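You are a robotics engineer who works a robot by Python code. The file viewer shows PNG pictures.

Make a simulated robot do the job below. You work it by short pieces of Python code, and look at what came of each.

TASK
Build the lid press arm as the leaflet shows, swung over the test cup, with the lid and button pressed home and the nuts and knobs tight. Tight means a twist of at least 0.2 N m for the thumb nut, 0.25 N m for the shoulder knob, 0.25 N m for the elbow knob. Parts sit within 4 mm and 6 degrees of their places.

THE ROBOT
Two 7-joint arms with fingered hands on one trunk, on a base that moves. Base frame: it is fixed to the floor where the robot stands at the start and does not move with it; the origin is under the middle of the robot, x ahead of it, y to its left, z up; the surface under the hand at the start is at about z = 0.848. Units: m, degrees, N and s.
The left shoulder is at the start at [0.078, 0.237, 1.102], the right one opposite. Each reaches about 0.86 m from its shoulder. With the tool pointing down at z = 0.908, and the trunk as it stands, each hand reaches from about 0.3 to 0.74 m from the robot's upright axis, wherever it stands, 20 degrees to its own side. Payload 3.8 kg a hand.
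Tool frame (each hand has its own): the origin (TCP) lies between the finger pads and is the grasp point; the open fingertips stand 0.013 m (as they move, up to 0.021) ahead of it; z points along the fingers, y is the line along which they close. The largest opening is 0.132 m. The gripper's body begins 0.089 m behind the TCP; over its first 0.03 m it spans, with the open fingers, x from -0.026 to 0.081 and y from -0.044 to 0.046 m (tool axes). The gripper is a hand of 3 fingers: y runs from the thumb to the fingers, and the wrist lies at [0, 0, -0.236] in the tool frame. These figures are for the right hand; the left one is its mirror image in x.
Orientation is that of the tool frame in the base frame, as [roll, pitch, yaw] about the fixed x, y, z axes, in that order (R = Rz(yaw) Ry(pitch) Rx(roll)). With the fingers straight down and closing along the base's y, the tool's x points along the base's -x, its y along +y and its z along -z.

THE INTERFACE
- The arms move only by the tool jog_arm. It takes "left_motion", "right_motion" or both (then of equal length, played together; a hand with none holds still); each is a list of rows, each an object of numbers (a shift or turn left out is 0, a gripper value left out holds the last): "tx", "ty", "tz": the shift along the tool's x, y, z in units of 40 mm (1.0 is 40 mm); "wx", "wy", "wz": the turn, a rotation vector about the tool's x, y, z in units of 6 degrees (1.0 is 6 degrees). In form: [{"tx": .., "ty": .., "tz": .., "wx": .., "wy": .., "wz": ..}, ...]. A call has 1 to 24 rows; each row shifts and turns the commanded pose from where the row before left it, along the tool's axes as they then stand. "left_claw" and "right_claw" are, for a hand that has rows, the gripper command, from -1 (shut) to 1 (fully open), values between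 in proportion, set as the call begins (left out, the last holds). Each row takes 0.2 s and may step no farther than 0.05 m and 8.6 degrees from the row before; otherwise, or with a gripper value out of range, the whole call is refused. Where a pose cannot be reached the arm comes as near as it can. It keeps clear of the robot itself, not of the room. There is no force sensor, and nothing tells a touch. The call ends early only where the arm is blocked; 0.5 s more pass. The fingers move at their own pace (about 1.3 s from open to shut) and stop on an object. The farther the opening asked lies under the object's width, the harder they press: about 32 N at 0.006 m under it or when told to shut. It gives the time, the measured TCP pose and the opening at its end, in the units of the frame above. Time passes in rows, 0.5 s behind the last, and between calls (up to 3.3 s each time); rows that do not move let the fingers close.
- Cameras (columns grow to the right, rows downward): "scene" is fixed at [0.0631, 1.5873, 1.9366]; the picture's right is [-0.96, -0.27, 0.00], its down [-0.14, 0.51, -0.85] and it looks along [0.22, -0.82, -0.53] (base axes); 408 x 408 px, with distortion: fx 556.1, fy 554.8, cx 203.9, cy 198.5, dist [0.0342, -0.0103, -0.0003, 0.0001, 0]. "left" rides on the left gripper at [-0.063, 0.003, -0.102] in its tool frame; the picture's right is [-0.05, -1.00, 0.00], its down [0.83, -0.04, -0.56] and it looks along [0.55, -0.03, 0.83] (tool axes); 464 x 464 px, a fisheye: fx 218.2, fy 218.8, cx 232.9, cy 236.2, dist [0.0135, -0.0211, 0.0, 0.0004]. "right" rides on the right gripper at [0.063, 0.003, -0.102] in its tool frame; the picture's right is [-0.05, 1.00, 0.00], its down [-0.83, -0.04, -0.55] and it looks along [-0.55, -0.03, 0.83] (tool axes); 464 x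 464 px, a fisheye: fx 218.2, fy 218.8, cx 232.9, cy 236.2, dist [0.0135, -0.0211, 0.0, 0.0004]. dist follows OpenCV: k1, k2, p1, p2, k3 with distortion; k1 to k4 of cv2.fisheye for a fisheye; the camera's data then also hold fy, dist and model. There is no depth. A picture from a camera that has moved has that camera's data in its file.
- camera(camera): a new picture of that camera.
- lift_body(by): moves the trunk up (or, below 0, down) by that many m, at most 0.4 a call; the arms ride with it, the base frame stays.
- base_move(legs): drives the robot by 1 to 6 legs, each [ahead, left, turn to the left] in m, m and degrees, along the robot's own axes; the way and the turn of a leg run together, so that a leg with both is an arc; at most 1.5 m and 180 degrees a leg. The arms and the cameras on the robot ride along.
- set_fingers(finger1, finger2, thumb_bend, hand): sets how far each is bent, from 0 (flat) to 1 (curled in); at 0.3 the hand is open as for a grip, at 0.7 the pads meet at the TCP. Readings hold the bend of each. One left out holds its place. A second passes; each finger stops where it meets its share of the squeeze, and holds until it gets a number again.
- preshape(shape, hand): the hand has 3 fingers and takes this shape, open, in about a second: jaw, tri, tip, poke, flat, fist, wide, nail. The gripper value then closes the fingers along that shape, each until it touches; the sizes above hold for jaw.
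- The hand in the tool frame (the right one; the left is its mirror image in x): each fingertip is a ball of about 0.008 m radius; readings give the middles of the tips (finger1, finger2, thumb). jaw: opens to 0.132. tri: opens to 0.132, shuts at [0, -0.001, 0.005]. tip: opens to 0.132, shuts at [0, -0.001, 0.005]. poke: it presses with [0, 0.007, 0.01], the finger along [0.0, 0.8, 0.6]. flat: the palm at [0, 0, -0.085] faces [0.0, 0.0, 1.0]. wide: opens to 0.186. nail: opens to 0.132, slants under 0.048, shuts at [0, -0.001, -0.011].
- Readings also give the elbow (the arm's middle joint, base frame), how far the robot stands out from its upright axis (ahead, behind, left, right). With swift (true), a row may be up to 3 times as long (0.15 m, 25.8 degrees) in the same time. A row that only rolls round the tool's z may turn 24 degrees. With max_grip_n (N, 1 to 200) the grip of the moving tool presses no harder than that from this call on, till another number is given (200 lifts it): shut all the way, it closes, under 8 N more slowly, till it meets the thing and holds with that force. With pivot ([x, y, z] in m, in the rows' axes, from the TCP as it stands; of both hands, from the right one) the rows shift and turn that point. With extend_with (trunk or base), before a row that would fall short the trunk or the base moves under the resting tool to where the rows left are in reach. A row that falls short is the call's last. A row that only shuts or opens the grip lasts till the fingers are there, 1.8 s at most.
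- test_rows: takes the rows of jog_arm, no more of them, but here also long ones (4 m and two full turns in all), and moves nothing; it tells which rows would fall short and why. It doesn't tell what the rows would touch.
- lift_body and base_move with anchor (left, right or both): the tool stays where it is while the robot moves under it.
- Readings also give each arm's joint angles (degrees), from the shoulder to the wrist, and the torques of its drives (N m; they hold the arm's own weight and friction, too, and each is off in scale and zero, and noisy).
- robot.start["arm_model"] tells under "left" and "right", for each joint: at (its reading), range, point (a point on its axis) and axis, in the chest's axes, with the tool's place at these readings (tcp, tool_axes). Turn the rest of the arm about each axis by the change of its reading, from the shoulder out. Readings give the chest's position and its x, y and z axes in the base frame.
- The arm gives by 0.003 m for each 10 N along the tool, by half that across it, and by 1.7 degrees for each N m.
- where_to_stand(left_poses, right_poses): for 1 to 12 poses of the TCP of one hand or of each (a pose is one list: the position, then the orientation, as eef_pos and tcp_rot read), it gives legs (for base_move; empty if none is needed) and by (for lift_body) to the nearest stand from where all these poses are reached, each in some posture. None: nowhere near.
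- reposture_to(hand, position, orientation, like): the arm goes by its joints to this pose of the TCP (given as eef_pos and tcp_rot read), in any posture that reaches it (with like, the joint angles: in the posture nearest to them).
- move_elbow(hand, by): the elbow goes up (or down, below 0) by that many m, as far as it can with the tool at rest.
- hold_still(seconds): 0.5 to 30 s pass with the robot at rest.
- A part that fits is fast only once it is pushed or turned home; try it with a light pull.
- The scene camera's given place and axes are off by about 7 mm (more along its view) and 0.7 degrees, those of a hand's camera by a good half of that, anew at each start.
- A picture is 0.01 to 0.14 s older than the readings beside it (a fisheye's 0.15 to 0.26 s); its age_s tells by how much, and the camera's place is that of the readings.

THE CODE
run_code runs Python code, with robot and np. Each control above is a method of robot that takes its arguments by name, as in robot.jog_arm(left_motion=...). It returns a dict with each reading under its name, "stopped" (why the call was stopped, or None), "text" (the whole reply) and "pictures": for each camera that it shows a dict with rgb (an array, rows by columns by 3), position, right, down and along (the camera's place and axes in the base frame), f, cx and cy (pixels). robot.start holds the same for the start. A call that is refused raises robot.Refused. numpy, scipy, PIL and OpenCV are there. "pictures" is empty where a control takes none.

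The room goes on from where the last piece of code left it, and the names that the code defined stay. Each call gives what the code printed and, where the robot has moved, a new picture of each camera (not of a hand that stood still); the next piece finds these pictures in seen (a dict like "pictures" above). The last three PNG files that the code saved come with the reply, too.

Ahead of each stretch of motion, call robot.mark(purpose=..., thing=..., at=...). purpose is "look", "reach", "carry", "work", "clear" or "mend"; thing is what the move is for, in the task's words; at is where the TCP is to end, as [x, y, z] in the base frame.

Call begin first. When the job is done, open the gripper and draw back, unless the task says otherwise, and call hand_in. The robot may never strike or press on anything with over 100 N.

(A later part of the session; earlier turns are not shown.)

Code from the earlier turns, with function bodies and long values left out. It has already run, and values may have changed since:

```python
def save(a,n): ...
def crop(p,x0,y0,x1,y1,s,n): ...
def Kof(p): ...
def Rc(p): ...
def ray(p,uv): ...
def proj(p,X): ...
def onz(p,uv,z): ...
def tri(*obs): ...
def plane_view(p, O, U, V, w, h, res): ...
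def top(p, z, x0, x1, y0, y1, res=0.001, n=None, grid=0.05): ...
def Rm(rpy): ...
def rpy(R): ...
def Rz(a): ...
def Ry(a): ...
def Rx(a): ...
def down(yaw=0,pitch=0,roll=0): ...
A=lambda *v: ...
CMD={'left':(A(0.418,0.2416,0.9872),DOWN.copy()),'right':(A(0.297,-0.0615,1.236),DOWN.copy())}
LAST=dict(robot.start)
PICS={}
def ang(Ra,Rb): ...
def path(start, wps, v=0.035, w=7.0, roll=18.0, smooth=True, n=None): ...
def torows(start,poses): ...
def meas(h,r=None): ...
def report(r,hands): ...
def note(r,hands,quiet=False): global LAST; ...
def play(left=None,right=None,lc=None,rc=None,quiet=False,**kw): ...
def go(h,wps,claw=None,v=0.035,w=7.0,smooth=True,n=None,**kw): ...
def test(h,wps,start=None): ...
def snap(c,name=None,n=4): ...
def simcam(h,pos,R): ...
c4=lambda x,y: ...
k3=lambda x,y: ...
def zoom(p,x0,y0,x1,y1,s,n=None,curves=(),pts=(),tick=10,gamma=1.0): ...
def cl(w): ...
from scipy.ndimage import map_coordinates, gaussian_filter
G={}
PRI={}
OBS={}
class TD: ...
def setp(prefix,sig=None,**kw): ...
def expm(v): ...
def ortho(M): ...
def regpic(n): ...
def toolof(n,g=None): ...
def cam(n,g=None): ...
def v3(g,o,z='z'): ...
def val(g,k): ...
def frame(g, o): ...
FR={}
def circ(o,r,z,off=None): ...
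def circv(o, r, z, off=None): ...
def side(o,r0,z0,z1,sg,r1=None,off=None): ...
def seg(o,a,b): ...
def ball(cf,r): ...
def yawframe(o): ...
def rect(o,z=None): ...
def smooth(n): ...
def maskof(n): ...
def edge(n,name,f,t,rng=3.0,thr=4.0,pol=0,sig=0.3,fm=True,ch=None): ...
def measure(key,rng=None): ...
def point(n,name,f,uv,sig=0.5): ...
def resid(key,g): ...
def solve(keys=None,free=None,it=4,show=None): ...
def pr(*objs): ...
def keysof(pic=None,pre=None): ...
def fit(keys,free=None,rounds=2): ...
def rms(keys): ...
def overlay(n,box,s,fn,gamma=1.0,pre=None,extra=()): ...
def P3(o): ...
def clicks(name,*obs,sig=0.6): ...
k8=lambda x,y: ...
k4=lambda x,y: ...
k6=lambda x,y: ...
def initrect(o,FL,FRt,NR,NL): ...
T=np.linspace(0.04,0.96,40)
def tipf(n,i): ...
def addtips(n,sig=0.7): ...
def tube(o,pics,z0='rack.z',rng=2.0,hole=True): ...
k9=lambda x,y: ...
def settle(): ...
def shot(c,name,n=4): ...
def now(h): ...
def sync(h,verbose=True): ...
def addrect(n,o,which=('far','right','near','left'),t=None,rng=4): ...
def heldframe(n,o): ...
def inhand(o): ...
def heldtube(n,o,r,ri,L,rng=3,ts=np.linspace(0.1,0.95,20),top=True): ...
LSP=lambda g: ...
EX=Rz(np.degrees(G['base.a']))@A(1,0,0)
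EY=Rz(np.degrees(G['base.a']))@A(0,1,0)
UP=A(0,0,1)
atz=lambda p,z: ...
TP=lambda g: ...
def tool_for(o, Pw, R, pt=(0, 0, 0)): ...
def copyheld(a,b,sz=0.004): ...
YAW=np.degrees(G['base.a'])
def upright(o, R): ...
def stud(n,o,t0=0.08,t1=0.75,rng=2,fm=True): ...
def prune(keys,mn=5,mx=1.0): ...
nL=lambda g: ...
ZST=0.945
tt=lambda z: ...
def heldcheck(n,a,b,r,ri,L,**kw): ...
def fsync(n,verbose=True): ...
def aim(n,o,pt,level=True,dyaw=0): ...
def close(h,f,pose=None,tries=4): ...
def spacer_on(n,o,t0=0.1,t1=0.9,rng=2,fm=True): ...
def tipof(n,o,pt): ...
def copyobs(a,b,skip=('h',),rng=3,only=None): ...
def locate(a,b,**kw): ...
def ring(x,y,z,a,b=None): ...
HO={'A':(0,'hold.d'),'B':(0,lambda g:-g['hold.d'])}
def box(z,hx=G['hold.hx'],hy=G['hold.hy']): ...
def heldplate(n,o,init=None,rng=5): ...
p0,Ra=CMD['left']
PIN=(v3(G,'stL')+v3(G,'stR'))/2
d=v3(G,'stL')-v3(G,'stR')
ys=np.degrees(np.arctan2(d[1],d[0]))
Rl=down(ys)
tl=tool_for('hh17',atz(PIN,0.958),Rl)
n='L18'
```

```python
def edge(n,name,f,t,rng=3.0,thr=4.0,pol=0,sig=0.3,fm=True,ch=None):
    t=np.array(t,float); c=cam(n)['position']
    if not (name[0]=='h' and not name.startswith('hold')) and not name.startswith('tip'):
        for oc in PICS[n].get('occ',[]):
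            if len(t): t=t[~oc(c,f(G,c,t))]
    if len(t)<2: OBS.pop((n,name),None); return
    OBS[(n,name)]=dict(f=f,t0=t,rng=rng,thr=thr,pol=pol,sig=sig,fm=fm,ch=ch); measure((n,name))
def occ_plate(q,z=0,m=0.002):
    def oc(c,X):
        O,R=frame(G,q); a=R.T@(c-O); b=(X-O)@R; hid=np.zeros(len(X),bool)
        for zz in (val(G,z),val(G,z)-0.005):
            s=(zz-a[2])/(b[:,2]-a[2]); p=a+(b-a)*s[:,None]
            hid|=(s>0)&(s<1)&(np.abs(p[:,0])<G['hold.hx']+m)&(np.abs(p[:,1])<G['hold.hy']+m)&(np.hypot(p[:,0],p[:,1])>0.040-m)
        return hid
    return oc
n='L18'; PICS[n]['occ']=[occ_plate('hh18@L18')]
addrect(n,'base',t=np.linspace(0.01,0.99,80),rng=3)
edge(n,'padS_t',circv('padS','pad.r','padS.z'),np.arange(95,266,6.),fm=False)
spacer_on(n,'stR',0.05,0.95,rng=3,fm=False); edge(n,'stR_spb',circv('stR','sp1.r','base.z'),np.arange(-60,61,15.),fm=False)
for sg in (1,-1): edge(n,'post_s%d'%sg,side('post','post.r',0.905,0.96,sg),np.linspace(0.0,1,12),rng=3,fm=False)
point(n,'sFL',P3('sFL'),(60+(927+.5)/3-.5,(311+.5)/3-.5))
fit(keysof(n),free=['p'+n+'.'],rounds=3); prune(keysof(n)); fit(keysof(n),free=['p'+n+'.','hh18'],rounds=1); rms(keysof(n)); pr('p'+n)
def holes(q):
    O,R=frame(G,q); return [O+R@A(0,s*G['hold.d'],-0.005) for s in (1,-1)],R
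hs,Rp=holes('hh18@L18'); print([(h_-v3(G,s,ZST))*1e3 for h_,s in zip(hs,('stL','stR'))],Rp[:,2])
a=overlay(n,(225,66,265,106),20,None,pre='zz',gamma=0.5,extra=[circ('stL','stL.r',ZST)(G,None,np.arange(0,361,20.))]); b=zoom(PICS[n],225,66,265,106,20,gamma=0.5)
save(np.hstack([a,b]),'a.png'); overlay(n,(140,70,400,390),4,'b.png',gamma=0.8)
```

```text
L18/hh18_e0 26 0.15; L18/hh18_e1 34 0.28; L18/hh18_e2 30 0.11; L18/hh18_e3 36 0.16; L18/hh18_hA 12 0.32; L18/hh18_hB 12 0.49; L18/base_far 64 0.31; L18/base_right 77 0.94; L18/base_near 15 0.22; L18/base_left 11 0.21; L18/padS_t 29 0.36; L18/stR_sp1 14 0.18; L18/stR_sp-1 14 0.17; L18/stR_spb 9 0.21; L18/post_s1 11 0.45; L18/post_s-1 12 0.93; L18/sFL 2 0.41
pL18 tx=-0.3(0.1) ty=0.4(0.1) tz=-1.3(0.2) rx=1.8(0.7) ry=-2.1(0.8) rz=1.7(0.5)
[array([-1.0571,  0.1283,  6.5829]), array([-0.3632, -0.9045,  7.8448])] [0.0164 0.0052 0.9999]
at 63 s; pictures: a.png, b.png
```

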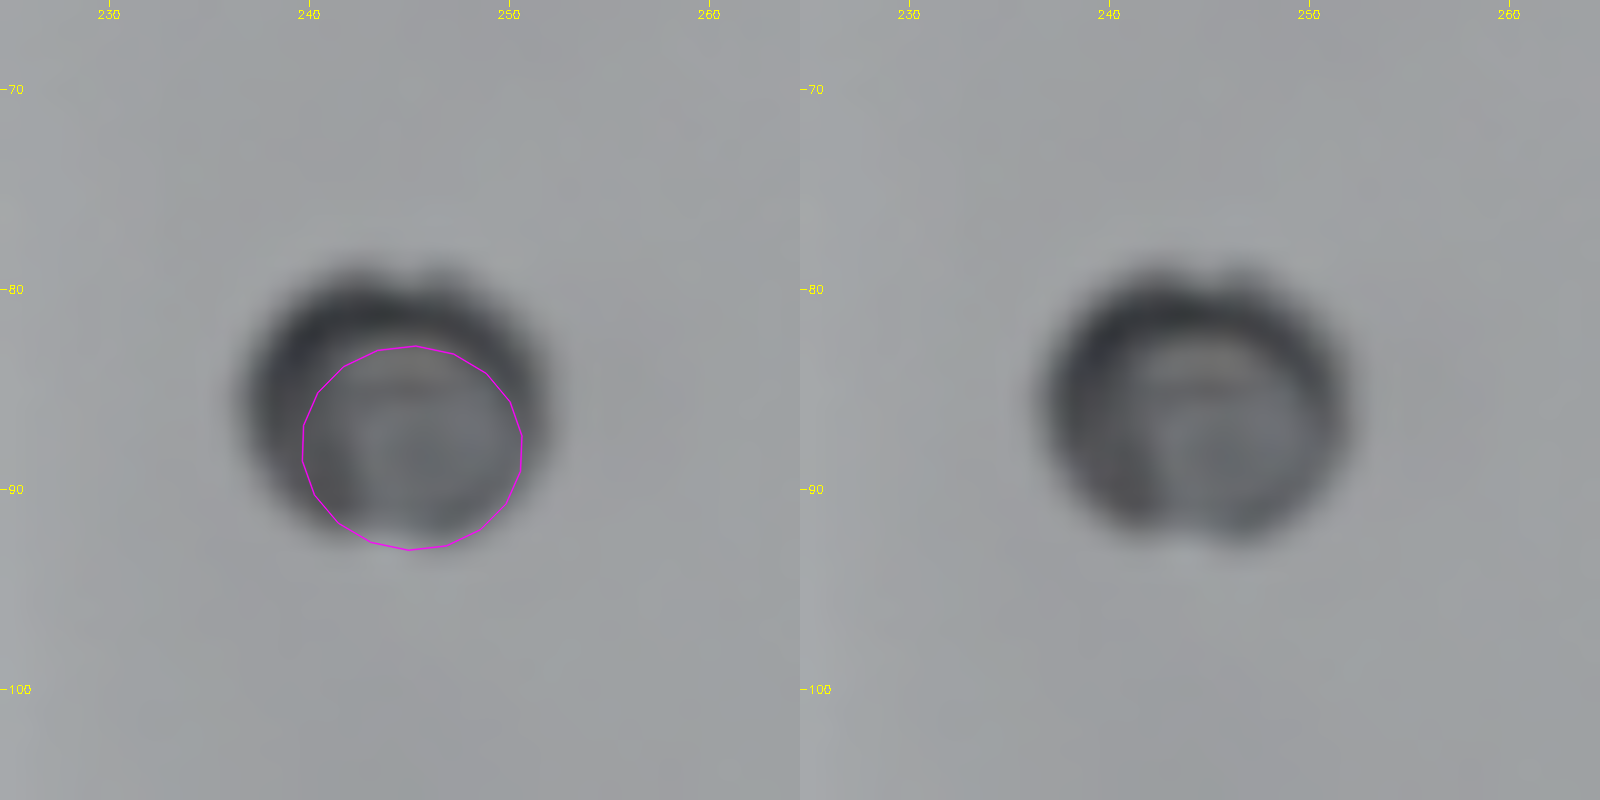

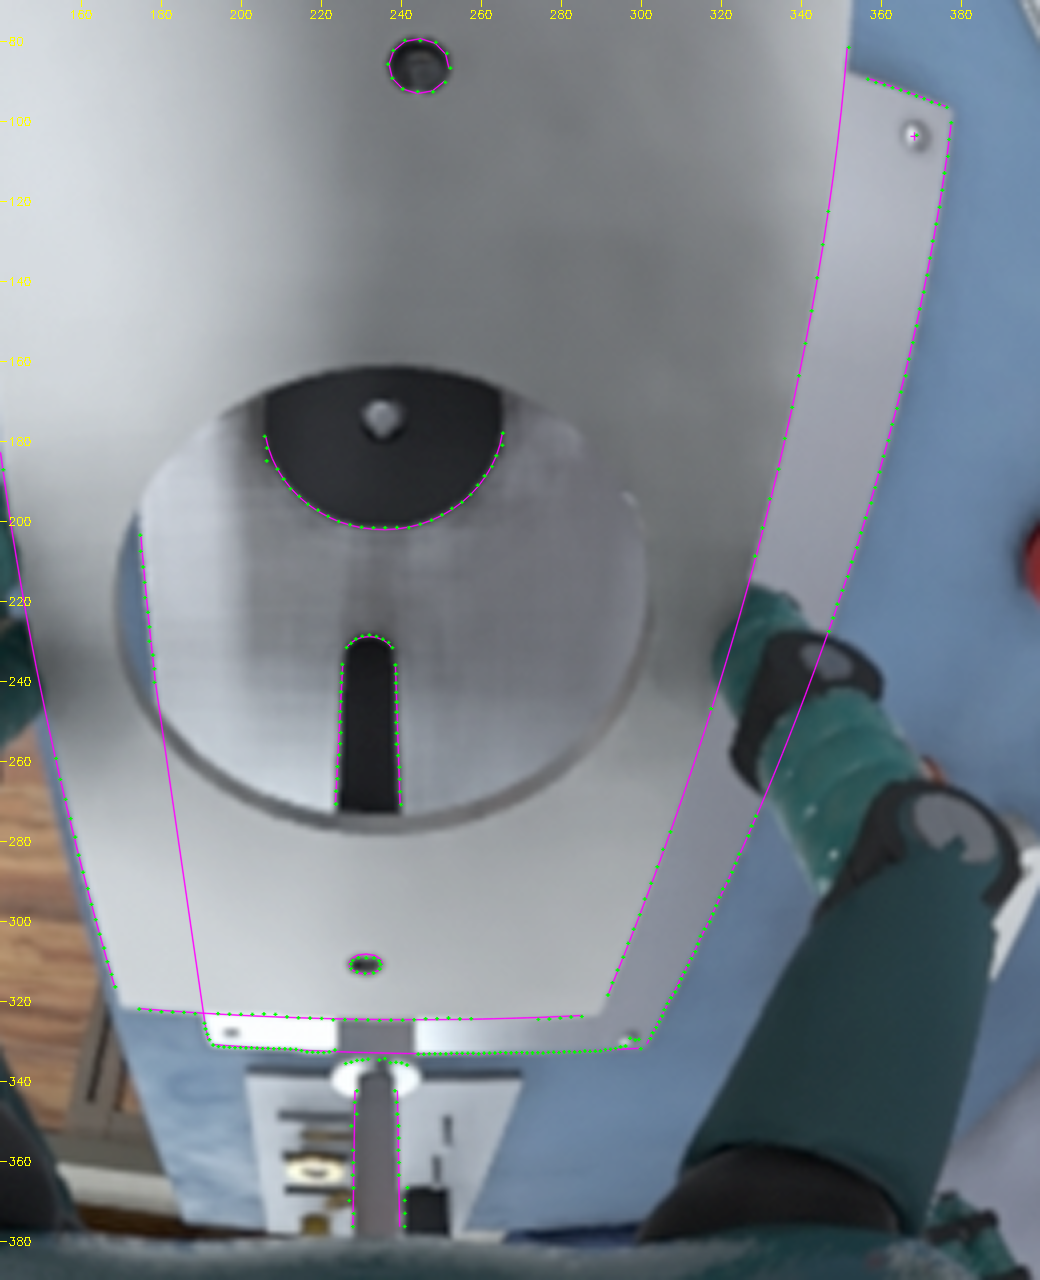

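```python
fsync('L18'); f=aim('L18','hh18',(0,0,-0.005),dyaw=-0.33)
robot.mark(purpose='carry',thing='holder plate',at=f(atz(PIN,0.925))[0].tolist())
play(left=[f(atz(PIN,z)) for z in (0.950,0.948,0.9465,0.945,0.9435,0.942,0.940,0.937)])
n='L19'; shot('left',n); heldplate(n,'hh19','hh18')
PICS[n]['occ']=[occ_plate('hh19@L19')]; locate('L18',n)
hs,Rp=holes('hh19@L19'); print([(h_-v3(G,s,ZST))*1e3 for h_,s in zip(hs,('stL','stR'))],Rp[:,2])
save(np.hstack([zoom(PICS[n],220,55,270,105,14,gamma=0.7),zoom(PICS[n],207,290,257,340,14,gamma=0.7)]),'a.png')
```

```text
sync L18 true-cmd [-0.65 -0.39 -0.62] [-0.09 -0.26 -0.05]
left t=64.8 pos [0.3612 0.1336 0.9434] err mm [-1.  -2.7  0. ] rot err [-0.1 -0.   0.2] w 0.0971 q [106.1, 66.7, -61.2, 132.6, -77.9, 94.7, 79.6] tau [12.1, 3.68, 4.71, -1.06, -0.06, -0.13, -0.01]
L19/hh19_e0 24 0.14; L19/hh19_e1 32 0.42; L19/hh19_e2 30 0.12; L19/hh19_e3 38 0.16; L19/hh19_hA 12 0.89; L19/hh19_hB 10 0.39
hh19 x=1.1(0.1) y=-1.7(0.1) z=1.3(0.1) rx=-17.6(2.4) ry=5.3(1.0) rz=-6.2(0.6)
pruned ('L19', 'base_near') 4
[array([-0.6322,  0.3538, -7.5108]), array([-0.1009, -0.652 , -7.8902])] [-0.0003 -0.0025  1.    ]
at 65 s; pictures: scene, left, a.png
```

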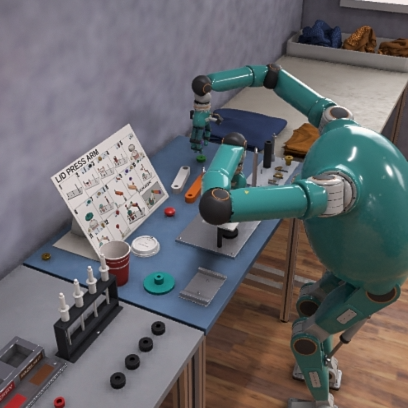

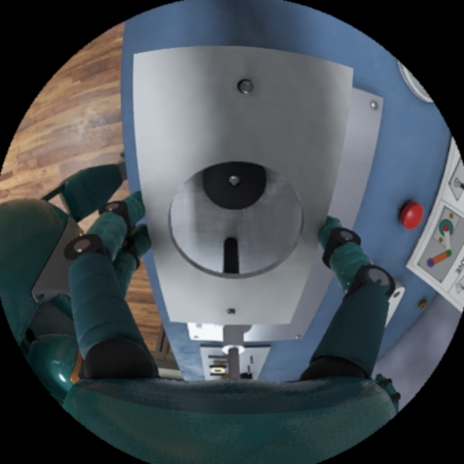

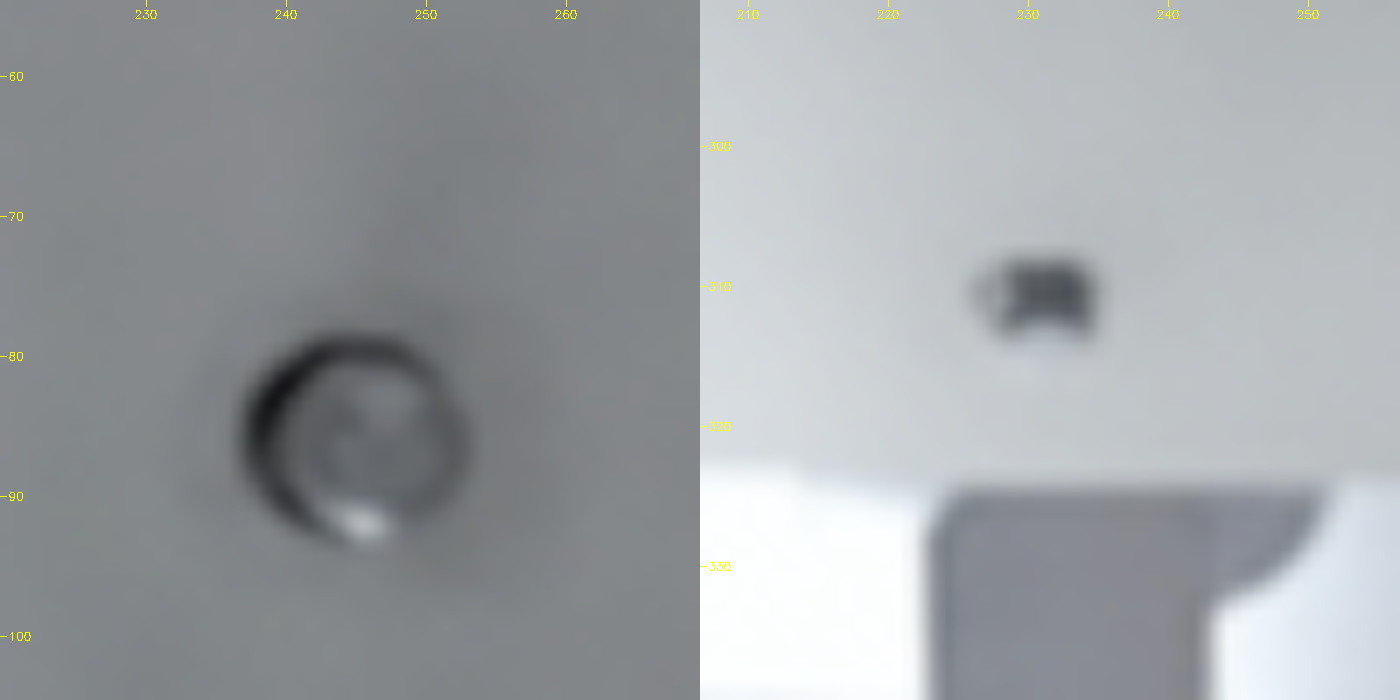

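```python
off=0.0004*EX
play(left=[f(atz(PIN,z)+off) for z in (0.934,0.930,0.927,0.925)]+[f(atz(PIN,0.925)+off)])
robot.mark(purpose='clear',thing='holder plate',at=[0.30,0.38,1.10])
play(left=[CMD['left']]*2,lc=1,quiet=True)
p0,Ra=CMD['left']
go('left',[(p0+A(0,0,0.04),Ra,0.02),(p0+A(0,0.03,0.09),Ra)],quiet=True)
n='L20'; shot('left',n)
setp('holS',x=PIN[0],y=PIN[1],z=0.930,a=(G['base.a'],0.02),hx=(G['hold.hx'],1e-5),hy=(G['hold.hy'],1e-5)); yawframe('holS')
PICS[n]['occ']=[occ_plate('holS','holS.z')]
addrect(n,'base',t=np.linspace(0.01,0.99,80),rng=3); addrect(n,'holS',rng=4)
edge(n,'padS_t',circv('padS','pad.r','padS.z'),np.arange(95,266,6.),fm=False)
for sg in (1,-1): edge(n,'post_s%d'%sg,side('post','post.r',0.905,1.0,sg),np.linspace(0.0,1,12),rng=3,fm=False)
fit(keysof(n),free=['p'+n+'.','holS'],rounds=3); prune(keysof(n)); rms(keysof(n)); pr('holS','p'+n); print(toolof(n)[0]-CMD['left'][0])
overlay(n,(100,0,420,400),3,'a.png')
```

```text
left t=66.3 pos [0.3615 0.1342 0.9329] err mm [-1.1 -2.   1.5] rot err [-0.2 -0.   0.3] w 0.0967 q [104.7, 66.4, -62.1, 133.0, -80.0, 93.8, 79.7] tau [12.5, 3.31, 4.96, -0.41, -0.13, -0.08, -0.05]
L20/base_far 80 0.22; L20/base_right 78 0.75; L20/base_near 23 0.19; L20/base_left 80 0.17; L20/holS_far 23 0.80; L20/holS_right 20 1.11; L20/holS_near 40 0.76; L20/holS_left 40 0.46; L20/padS_t 29 0.21; L20/post_s1 11 0.73; L20/post_s-1 12 0.36
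holS x=364.8(0.2) y=139.0(0.1) z=932.9(0.3) a=-203.8(1.4) hx=53.2(0.0) hy=96.9(0.0)
pL20 tx=0.9(0.2) ty=1.1(0.2) tz=-0.4(0.3) rx=3.7(0.9) ry=-2.1(0.9) rz=0.4(0.6)
[ 0.0001 -0.0005  0.0008]
at 70 s; pictures: scene, left, a.png
```

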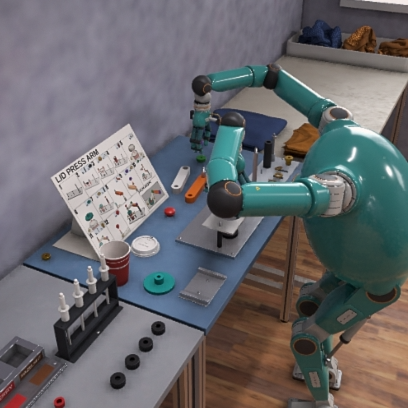

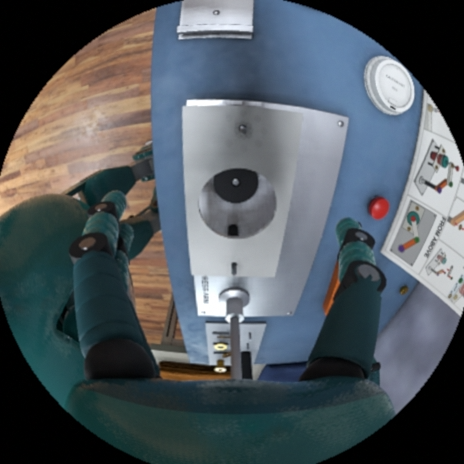

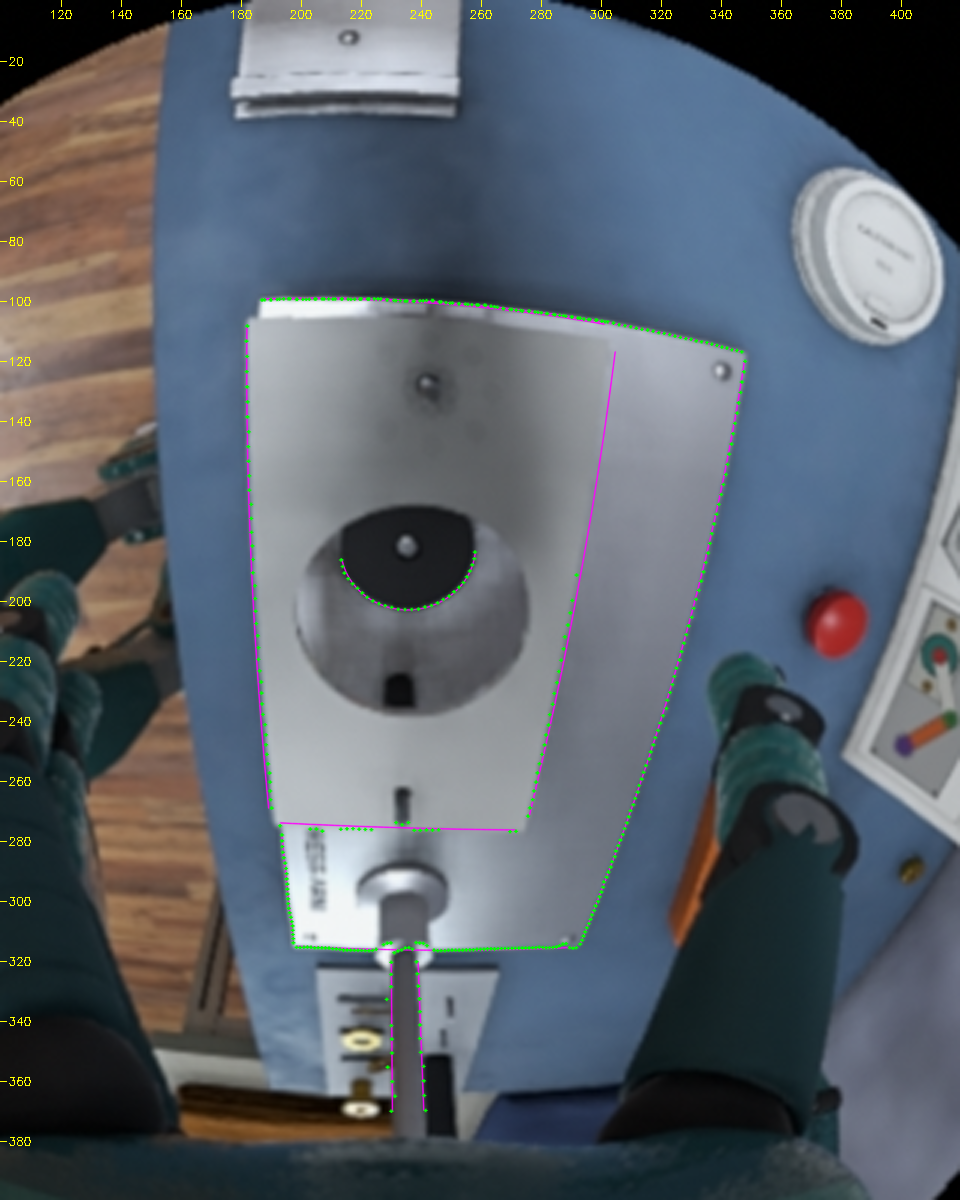

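```python
setp('holS',x=(PIN[0],0.0004),y=(PIN[1],0.0004),z=0.930,a=(G['base.a'],0.005))
addrect('L20','holS',rng=2); del OBS[('L20','base_right')]
fit(keysof('L20'),free=['pL20.','holS'],rounds=3); pr('holS'); rms(keysof('L20','hol'))
n='R16'; addrect(n,'base',('far','right'),rng=5); addrect(n,'rack',('far','left'),rng=5); fit(keysof(n),free=['p'+n+'.'],rounds=3); prune(keysof(n)); rms(keysof(n)); pr('pR16'); fsync('R16')
uv2=lambda x:np.round([x@EX,x@EY,x[2]],4)
X,e=tri((cam('R16'),k3(812,881)),(cam('R2'),k3(175,716)),(cam('R0'),k3(597,864)),(cam('L1'),c4(1306,788))); print('nut1 hole',X,e,uv2(X))
print('table back edge',uv2(onz(cam('R16'),(220,311.5),0.839)))
# wall by plane sweep
def ncc(a,b): a=a-gaussian_filter(a,25); b=b-gaussian_filter(b,25); a=a-a.mean(); b=b-b.mean(); return (a*b).sum()/np.sqrt((a*a).sum()*(b*b).sum())
for u in np.arange(0.83,0.95,0.01):
    O=u*EX+0.0*EY+A(0,0,1.0); v=[gaussian_filter(plane_view(cam(n),O,-EY,-UP,0.2,0.11,0.002).astype(float).mean(2),2) for n in ('R16','R0','S0')]
    print(round(u,3),round(ncc(v[0],v[1]),3),round(ncc(v[0],v[2]),3),round(ncc(v[1],v[2]),3))
print('leaflet TR',uv2(v3(G,'lfTR')),'BR',uv2(v3(G,'lfBR')))
c=cam('S0'); TL_=onz(c,k4(203,311),G['lfTR.z']); print('leaflet TL',uv2(TL_)); print('foot back-left',uv2(onz(c,k4(212,581),0.84)))
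print('BL',uv2(onz(cam('L1'),(75,247),0.843)))
for nm,b,t in (('pip1',(431,815),(410,617)),('pip4',(283,978),(246,773))):
    print(nm,[uv2(onz(c,k4(*t),z)) for z in (1.0,1.03,1.06)],uv2(onz(c,k4(*b),0.87)))
print('rack corners',[uv2(onz(c,k4(*q),0.842)) for q in ((491,830),(293,1050),(222,1018))])
```

```text
holS x=363.9(0.1) y=134.4(0.1) z=929.3(0.3) a=-194.8(1.3) hx=53.2(0.0) hy=96.9(0.0)
L20/holS_far 24 0.16; L20/holS_right 17 0.56; L20/holS_near 40 0.18; L20/holS_left 35 0.78
R16/base_far 24 0.29; R16/base_right 14 0.18; R16/rack_far 18 0.16; R16/rack_left 5 0.66
pR16 tx=-0.3(0.3) ty=-1.2(0.3) tz=1.0(0.7) rx=-1.1(1.4) ry=1.0(1.4) rz=-2.9(0.8)
sync R16 true-cmd [-1.61 -5.65  2.15] [-0.13  0.16 -0.04]
nut1 hole [ 0.7637 -0.1945  0.8482] [0.002  0.0027 0.0013 0.002 ] [ 0.7871 -0.04    0.8482]
table back edge [ 0.845  -0.1274  0.839 ]
0.83 -0.177 -0.241 0.035
0.84 -0.205 -0.092 -0.009
0.85 -0.22 -0.046 0.04
0.86 -0.242 0.029 0.062
0.87 -0.277 0.078 0.018
0.88 -0.309 0.107 -0.172
0.89 -0.329 0.116 -0.29
0.9 -0.334 0.137 -0.251
0.91 -0.324 0.295 -0.207
0.92 -0.305 0.461 -0.152
0.93 -0.279 0.564 -0.136
0.94 -0.247 0.637 -0.181
leaflet TR [0.7739 0.0849 1.1036] BR [0.6255 0.0819 0.8433]
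leaflet TL [0.7723 0.5038 1.1036]
foot back-left [0.8149 0.5002 0.84  ]
BL [0.6408 0.5177 0.843 ]
pip1 [array([0.5137, 0.6302, 1.    ]), array([0.4889, 0.6605, 1.03  ]), array([0.4641, 0.6908, 1.06  ])] [0.4821 0.672  0.87  ]
pip4 [array([0.5137, 0.8011, 1.    ]), array([0.4889, 0.8258, 1.03  ]), array([0.4641, 0.8506, 1.06  ])] [0.4806 0.8338 0.87  ]
rack corners [array([0.4558, 0.6424, 0.842 ]), array([0.4578, 0.8588, 0.842 ]), array([0.5135, 0.8578, 0.842 ])]
at 70 s; pictures: none, as the robot has not moved
```

```python
for u in np.arange(0.85,1.2,0.02):
    O=u*EX-0.05*EY+A(0,0,1.0); v=[gaussian_filter(plane_view(cam(n),O,-EY,-UP,0.3,0.11,0.002).astype(float).mean(2),2) for n in ('R16','R0','S0')]
    print(round(u,3),round(ncc(v[0],v[1]),3),round(ncc(v[0],v[2]),3),round(ncc(v[1],v[2]),3))
ims=[]
for u in (0.86,0.92,0.98):
    O=u*EX+0.1*EY+A(0,0,1.15); ims.append(np.hstack([plane_view(cam(n),O,-EY,-UP,0.7,0.4,0.002) for n in ('R16','R0','S0','R2b')]))
a=np.vstack(ims).astype(float); save(np.clip((a-60)*2.2,0,255).astype(np.uint8),'a.png')
zoom(PICS['R2b'],0,150,140,400,5,'b.png')
```

```text
0.85 0.215 0.026 -0.058
0.87 0.264 0.072 -0.041
0.89 0.319 0.08 -0.072
0.91 0.382 0.183 -0.087
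0.93 0.446 0.318 -0.068
0.95 0.498 0.404 -0.073
0.97 0.525 0.365 -0.098
0.99 0.513 0.251 -0.097
1.01 0.457 0.196 -0.054
1.03 0.364 0.174 0.033
1.05 0.276 0.239 0.266
1.07 0.202 0.365 0.364
1.09 0.151 0.447 0.344
1.11 0.137 0.472 0.3
1.13 0.124 0.404 0.239
1.15 0.108 0.289 0.125
1.17 0.095 0.239 0.05
1.19 0.084 0.268 0.047
at 70 s; pictures: a.png, b.png
```

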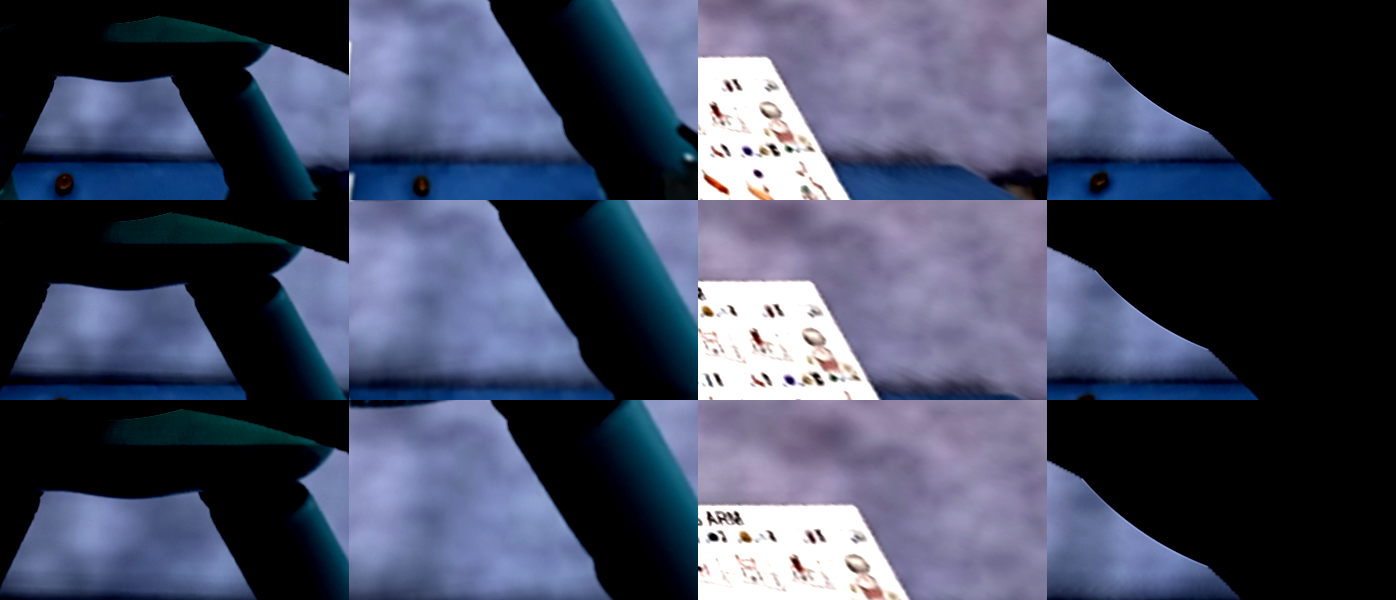

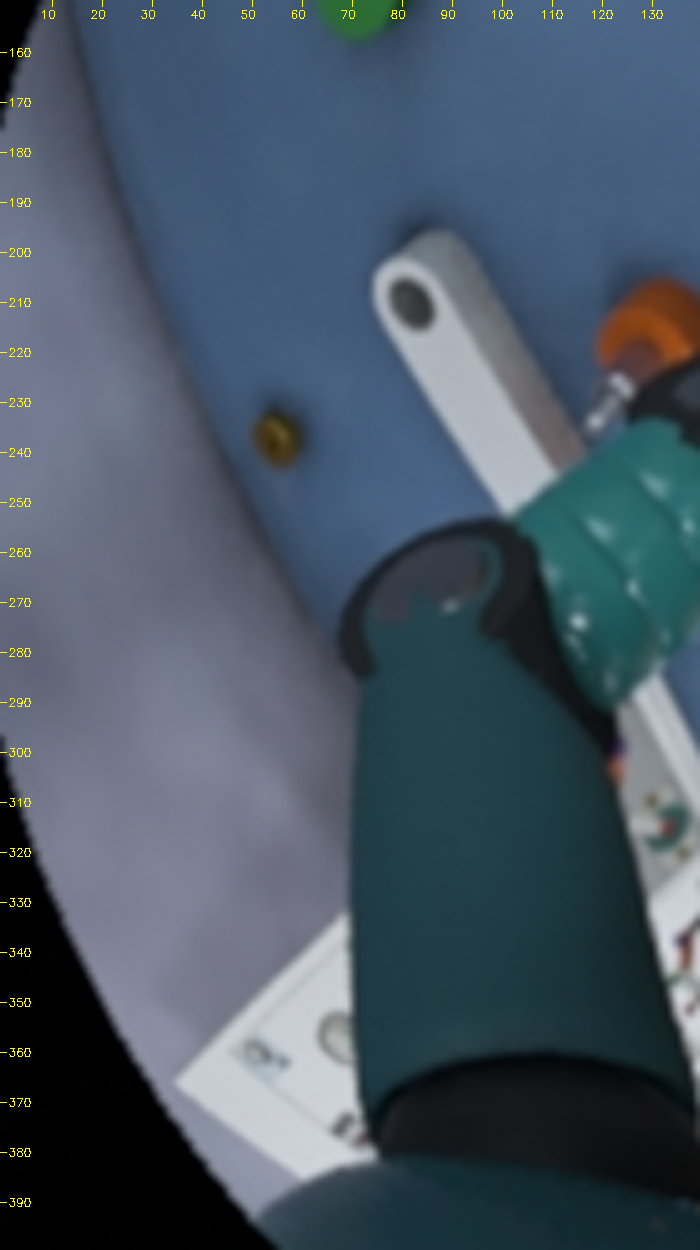

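```python
N1=A(0.7637,-0.1945,0.8485)
robot.mark(purpose='reach',thing='thumb nut',at=atz(N1,0.853).tolist())
r=robot.base_move(legs=[[0.02,0.0,30.0]],anchor='right'); print(r['text'])
```

```text
time_s: 74.7
left_eef_pos: [0.2508, 0.3275, 1.0209]
left_tcp_rot: [-179.1, 0.3, -71.6]
left_width: 0.1319
left_shape: jaw
left_bend: [0.3, 0.3, 0.3]
left_fingertips: [[-0.0119, 0.0744, 0.0061], [0.0114, 0.0741, 0.0057], [0.0001, -0.0753, 0.0042]]
left_joint angles: [113.2, 73.6, -55.3, 128.7, -65.8, 100.8, 73.7]
left_joint torques: [11.27, 2.23, 4.52, -1.85, 0.03, -0.07, -0.03]
left_elbow: [0.0605, 0.5477, 1.192]
right_eef_pos: [0.5487, -0.2061, 0.9801]
right_tcp_rot: [179.9, 0.1, 168.8]
right_width: 0.0444
right_shape: jaw
right_bend: [0.56, 0.57, 0.56]
right_fingertips: [[0.0119, 0.0294, 0.0049], [-0.0119, 0.0302, 0.0057], [-0.0001, -0.032, 0.0041]]
right_joint angles: [116.0, 120.7, -84.2, 119.8, 108.2, -91.5, -24.3]
right_joint torques: [3.4, 1.74, 6.2, -1.8, 0.07, -0.13, -0.04]
right_elbow: [0.354, -0.4331, 1.1985]
trunk travel left (down, up): [-0.4, 0.081]
robot x, y, heading: [0.0203, 0.0042, 29.9]
stands out: [0.448, 0.28, 0.518, 0.618]
chest position: [0.0493, 0.0207, 1.1008]
chest axes: [[0.7928, 0.4567, -0.4036], [-0.4991, 0.8665, 0.0], [0.3497, 0.2014, 0.915]]
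at 75 s; pictures: scene, left
```

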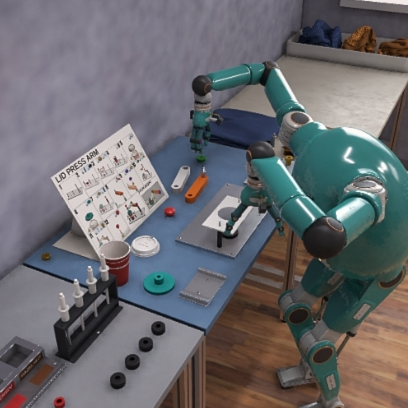

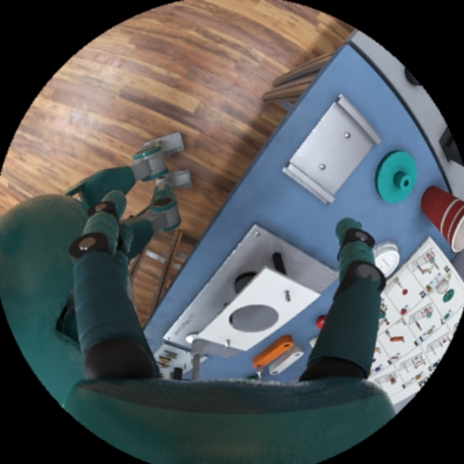

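```python
def basepose(r=None):
    x,y,h=(r or LAST)['robot x, y, heading']; return A(x,y,0),h
def after_base(r,hands):
    (b0,h0),(b1,h1)=basepose(),basepose(r)
    for h in hands: CMD[h]=(b1+Rz(h1-h0)@(CMD[h][0]-b0),Rz(h1-h0)@CMD[h][1])
    note(r,['left','right'])
after_base(r,['left'])
b,hd=basepose(); W=lambda x,y,z:b+Rz(hd)@A(x,y,z)
Rr=down(YAW); tr=atz(N1,0.885)-Rr@A(0,0.002,0)
pr_=path(CMD['right'],[(tr+A(-0.05,0,0.06),Rr),(tr,Rr,0.025)],n=14)
pl=path(CMD['left'],[(W(0.30,0.30,1.08),down(hd+135)),(W(0.25,0.42,1.12),down(hd+190))],w=8.5,n=14,smooth=False)
print(robot.test_rows(left_motion=torows(CMD['left'],pl),right_motion=torows(CMD['right'],pr_))['text'])
test('right',[(tr,Rr),(tr-A(0,0,0.033),Rr)])
print(max(ang(a[1],b_[1]) for a,b_ in zip([CMD['left']]+pl,pl)))
```

```text
left t=74.7 pos [0.2508 0.3275 1.0209] err mm [-4.7  1.  -0.5] rot err [-0.2 -0.1  0.3] w 0.1319 q [113.2, 73.6, -55.3, 128.7, -65.8, 100.8, 73.7] tau [11.27, 2.23, 4.52, -1.85, 0.03, -0.07, -0.03]
right t=74.7 pos [ 0.5487 -0.2061  0.9801] err mm [ 0.3 -0.5 -2.1] rot err [ 0.1 -0.1  0.2] w 0.0444 q [116.0, 120.7, -84.2, 119.8, 108.2, -91.5, -24.3] tau [3.4, 1.74, 6.2, -1.8, 0.07, -0.13, -0.04]
every row is in reach
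left fingertips at the last pose, as now bent (base frame): [[0.06, 0.428, 1.113], [0.079, 0.444, 1.113], [-0.027, 0.55, 1.115]]
right fingertips at the last pose, as now bent (base frame): [[0.758, -0.165, 0.879], [0.781, -0.169, 0.878], [0.758, -0.228, 0.88]]
every row is in reach
right fingertips at the last pose, as now bent (base frame): [[0.758, -0.165, 0.846], [0.782, -0.17, 0.845], [0.758, -0.228, 0.847]]
7.9871428484552425
at 75 s; pictures: scene
```

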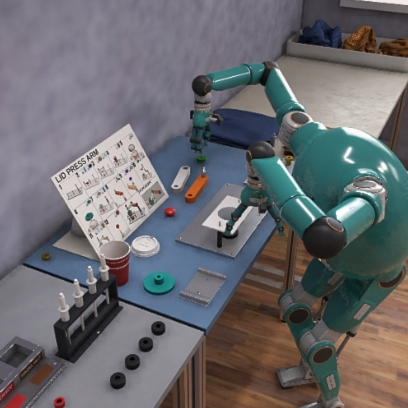

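```python
play(left=pl,right=pr_,lc=cl(0.045))
n='R21'; shot('right',n)
zoom(PICS[n],130,110,330,270,7,'a.png')
print(LAST['right_elbow'],onz(cam(n),(228,200),0.849))
```

```text
left t=78.0 pos [0.0211 0.4928 1.1192] err mm [-6.6 -0.1 -0.8] rot err [-0.1 -0.2  0.6] w 0.0456 q [105.0, 134.0, -46.3, 122.3, -49.3, 111.5, 127.4] tau [1.06, 2.01, 3.79, -2.89, -0.05, 0.01, -0.09]
right t=78.0 pos [ 0.7646 -0.1977  0.8844] err mm [ 1.3 -1.2 -0.6] rot err [ 0.1 -0.1  0.2] w 0.0444 q [103.5, 86.9, -90.1, 63.0, 107.2, -81.0, -51.4] tau [11.27, 6.66, 5.77, -1.41, -0.05, -0.06, 0.0]
[0.4912, -0.3097, 1.1591] [ 0.7673 -0.1952  0.849 ]
at 78 s; pictures: scene, right, left, a.png
```

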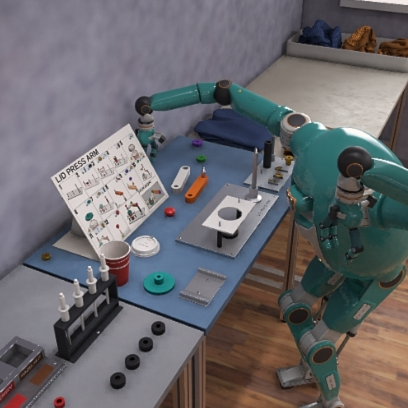

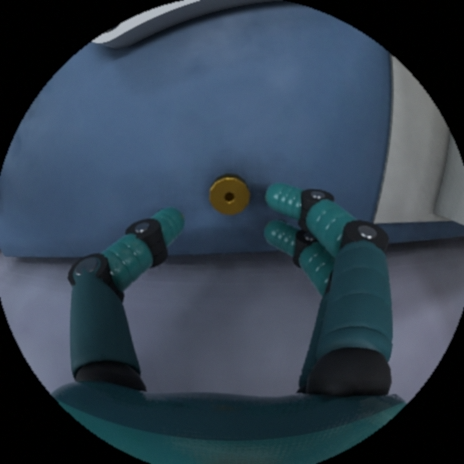

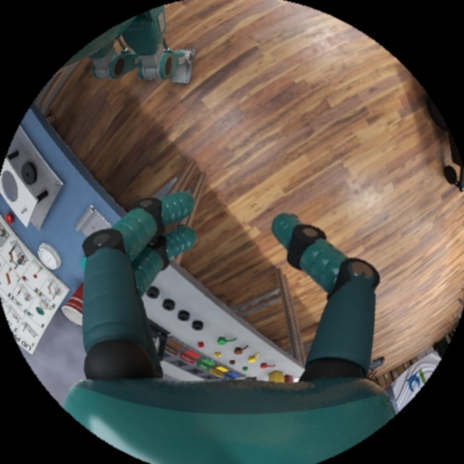

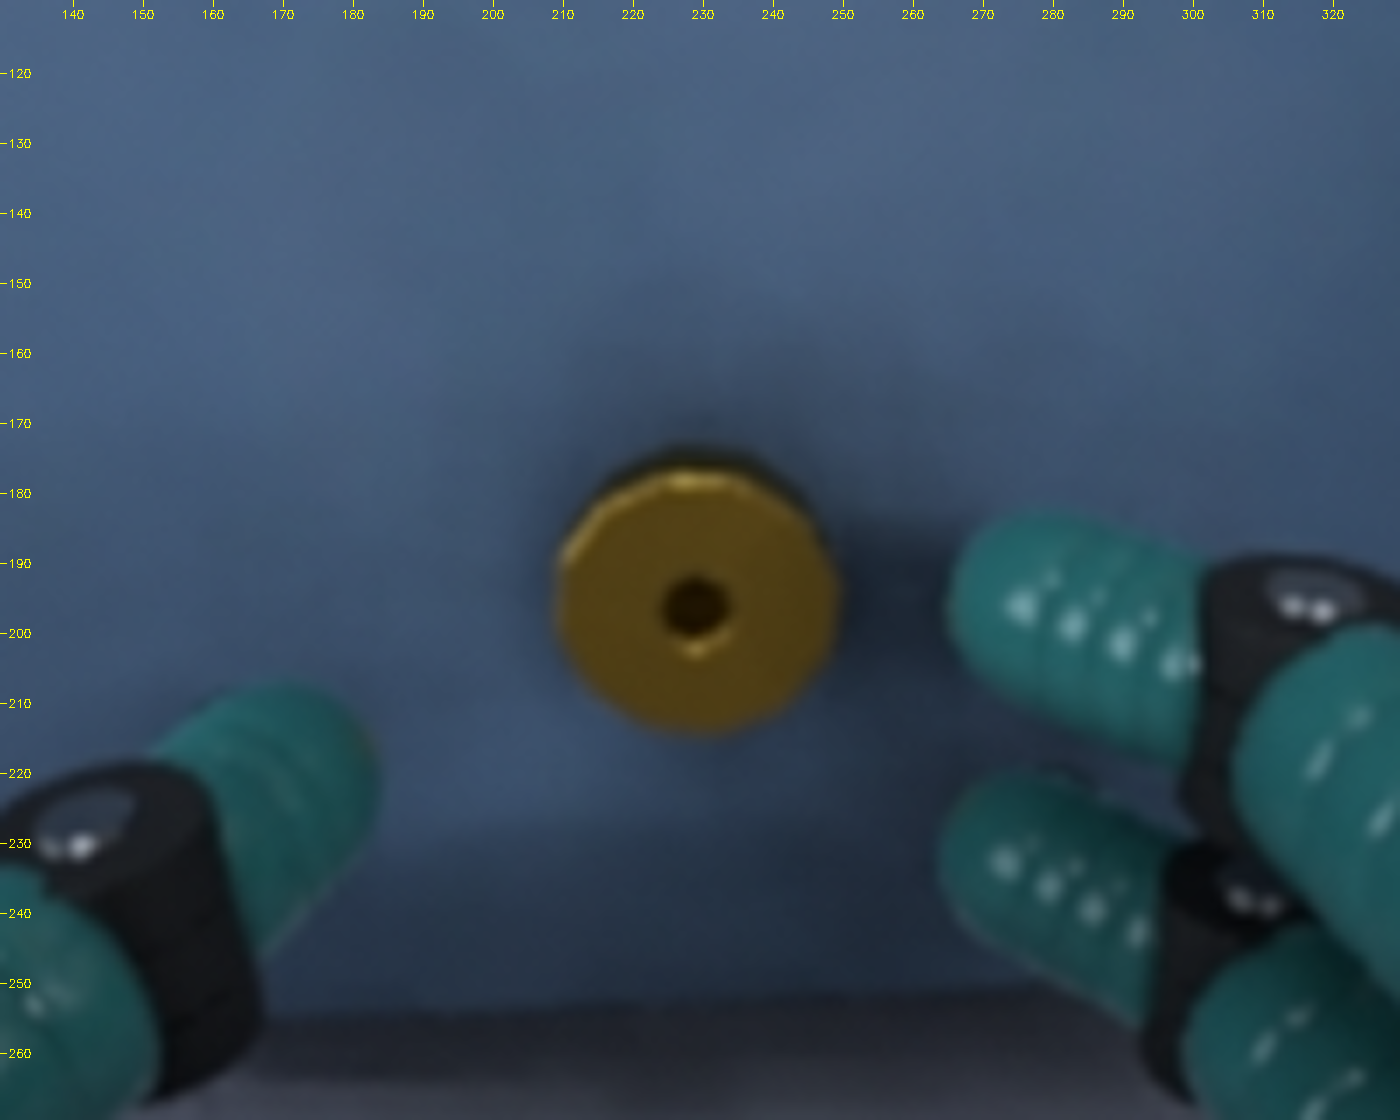

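```python
setp('tab',z=(0.8395,0.0004))
x=onz(cam(n),(229,196.5),0.850); setp('nut',r=0.014,h=0.011,ri=0.003); setp('n1',x=x[0],y=x[1])
NT=lambda g:g['tab.z']+g['nut.h']
def nutobs(n,o,rng=3):
    edge(n,o+'_t',circv(o,'nut.r',NT),np.arange(90,271,10.),rng=rng,fm=False); edge(n,o+'_b',circv(o,'nut.r','tab.z'),np.arange(-60,61,10.),rng=rng,fm=False,ch=(0,0,1))
    edge(n,o+'_h',circ(o,'nut.ri',NT),np.arange(0,360,30.),rng=2,fm=False)
nutobs(n,'n1'); edge(n,'n1_t2',circv('n1','nut.r',NT),np.arange(-60,61,10.),rng=2,fm=False,ch=(1,0,0))
fit(keysof(n),free=['n1','nut'],rounds=3); pr('n1','nut'); rms(keysof(n))
o,Tt=toolof(n); print(o,CMD['right'][0],Tt.T@(v3(G,'n1',NT(G))-o))
overlay(n,(195,160,265,230),14,'a.png')
```

```text
n1 x=765.4(0.1) y=-194.0(0.1)
nut r=13.8(0.1) h=8.1(0.3) ri=3.2(0.1)
R21/n1_t 19 0.25; R21/n1_b 13 0.17; R21/n1_h 12 0.14; R21/n1_t2 13 0.23
[ 0.7639 -0.1955  0.8854] [ 0.7633 -0.1965  0.885 ] [-0.0011  0.0019  0.0378]
at 78 s; pictures: a.png
```

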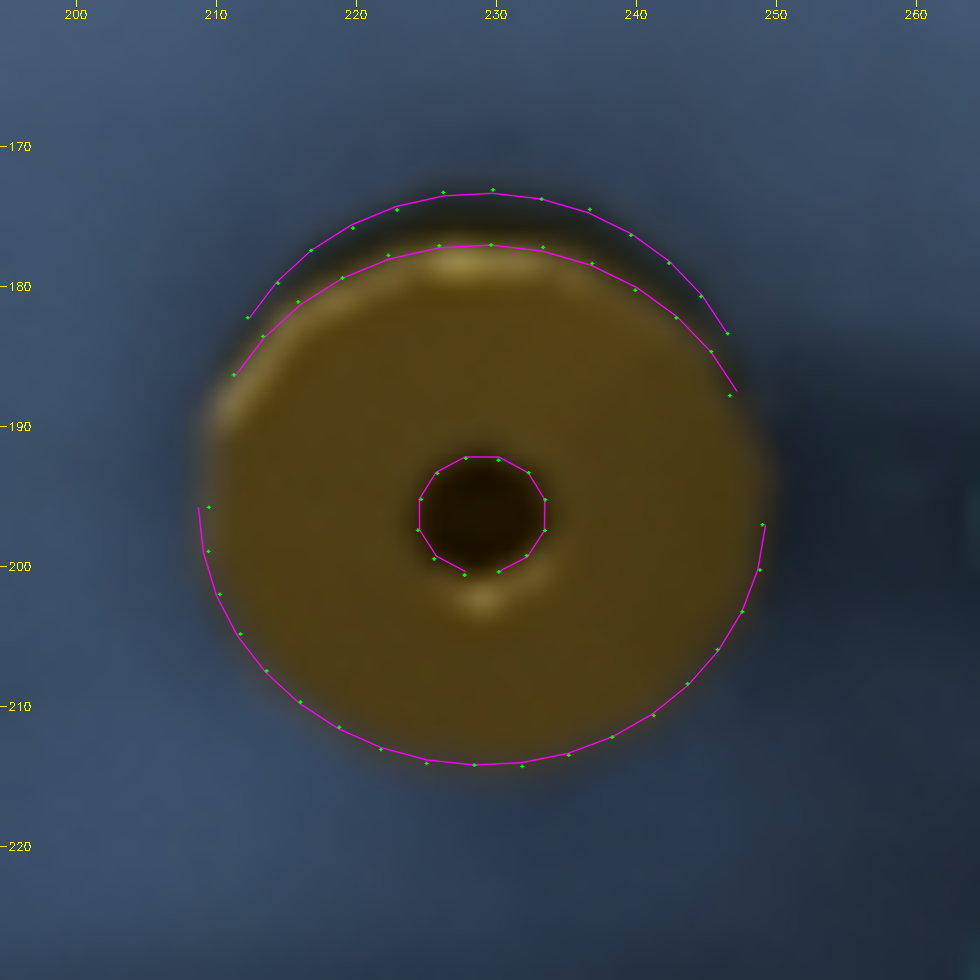

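```python
fsync('R21'); Rr=CMD['right'][1]
tr=v3(G,'n1',0.852)-Rr@A(-0.0004,0.002,0)
go('right',[(tr+A(0,0,0.008),Rr,0.014),(tr,Rr,0.005)],claw=cl(0.04))
close('right',12)
n='R22'; shot('right',n)
G['nut.h']=0.0098; PRI['nut.h']=(0.0098,0.0002)
def heldnut(n,o,init=None,r='nut.r',ri='nut.ri',h='nut.h',c=0.001,y0=0.002,z0=0.002,sz=0.003):
    if init: copyheld(init,o,sz)
    else: setp(o,x=0,y=y0,z=(z0,sz),rx=(0,0.05),ry=(0,0.05))
    q=heldframe(n,o)
    edge(n,o+'_t',circv(q,r,-c),np.arange(135,226,7.),rng=5,fm=False)
    edge(n,o+'_b',circv(q,r,lambda g:c-g[h]),np.arange(-42,43,7.),rng=5,fm=False,ch=(0,0,1))
    fit(keysof(n,o),free=[o+'.'],rounds=2)
    edge(n,o+'_h',circv(q,ri,-0.0005),np.arange(0,360,20.),rng=2.5,fm=False)
    fit(keysof(n,o),free=[o+'.'],rounds=2); rms(keysof(n,o)); pr(o); return q
heldnut(n,'hn1')
overlay(n,(170,170,290,270),10,'a.png',gamma=0.7)
```

```text
sync R21 true-cmd [0.56 0.97 0.41] [-0.26 -0.13  0.23]
right t=79.8 pos [ 0.7647 -0.1961  0.8537] err mm [ 0.1 -0.2  1.7] rot err [ 0.2 -0.1  0.1] w 0.0418 q [99.7, 85.8, -89.8, 62.9, 107.5, -77.1, -51.5] tau [7.81, 5.88, 4.14, -0.71, 0.12, 0.17, -0.06]
right t=81.4 pos [ 0.7639 -0.1977  0.8538] err mm [-0.7 -1.8  1.8] rot err [-0.2 -0.2  0.1] w 0.0179 q [99.8, 85.8, -89.9, 62.8, 107.2, -77.4, -51.3] tau [8.26, 4.3, 4.3, -0.55, 0.57, 0.37, -0.04]
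tips [[0.0119, 0.0158, 0.0052], [-0.0117, 0.0142, 0.0048], [0.0003, -0.0196, 0.0039]]
R22/hn1_t 13 0.81; R22/hn1_b 10 2.39; R22/hn1_h 15 0.81
hn1 x=2.8(1.0) y=0.1(0.1) z=-1.4(1.8) rx=-44.3(15.4) ry=-82.3(16.4)
at 81 s; pictures: scene, right, a.png
```

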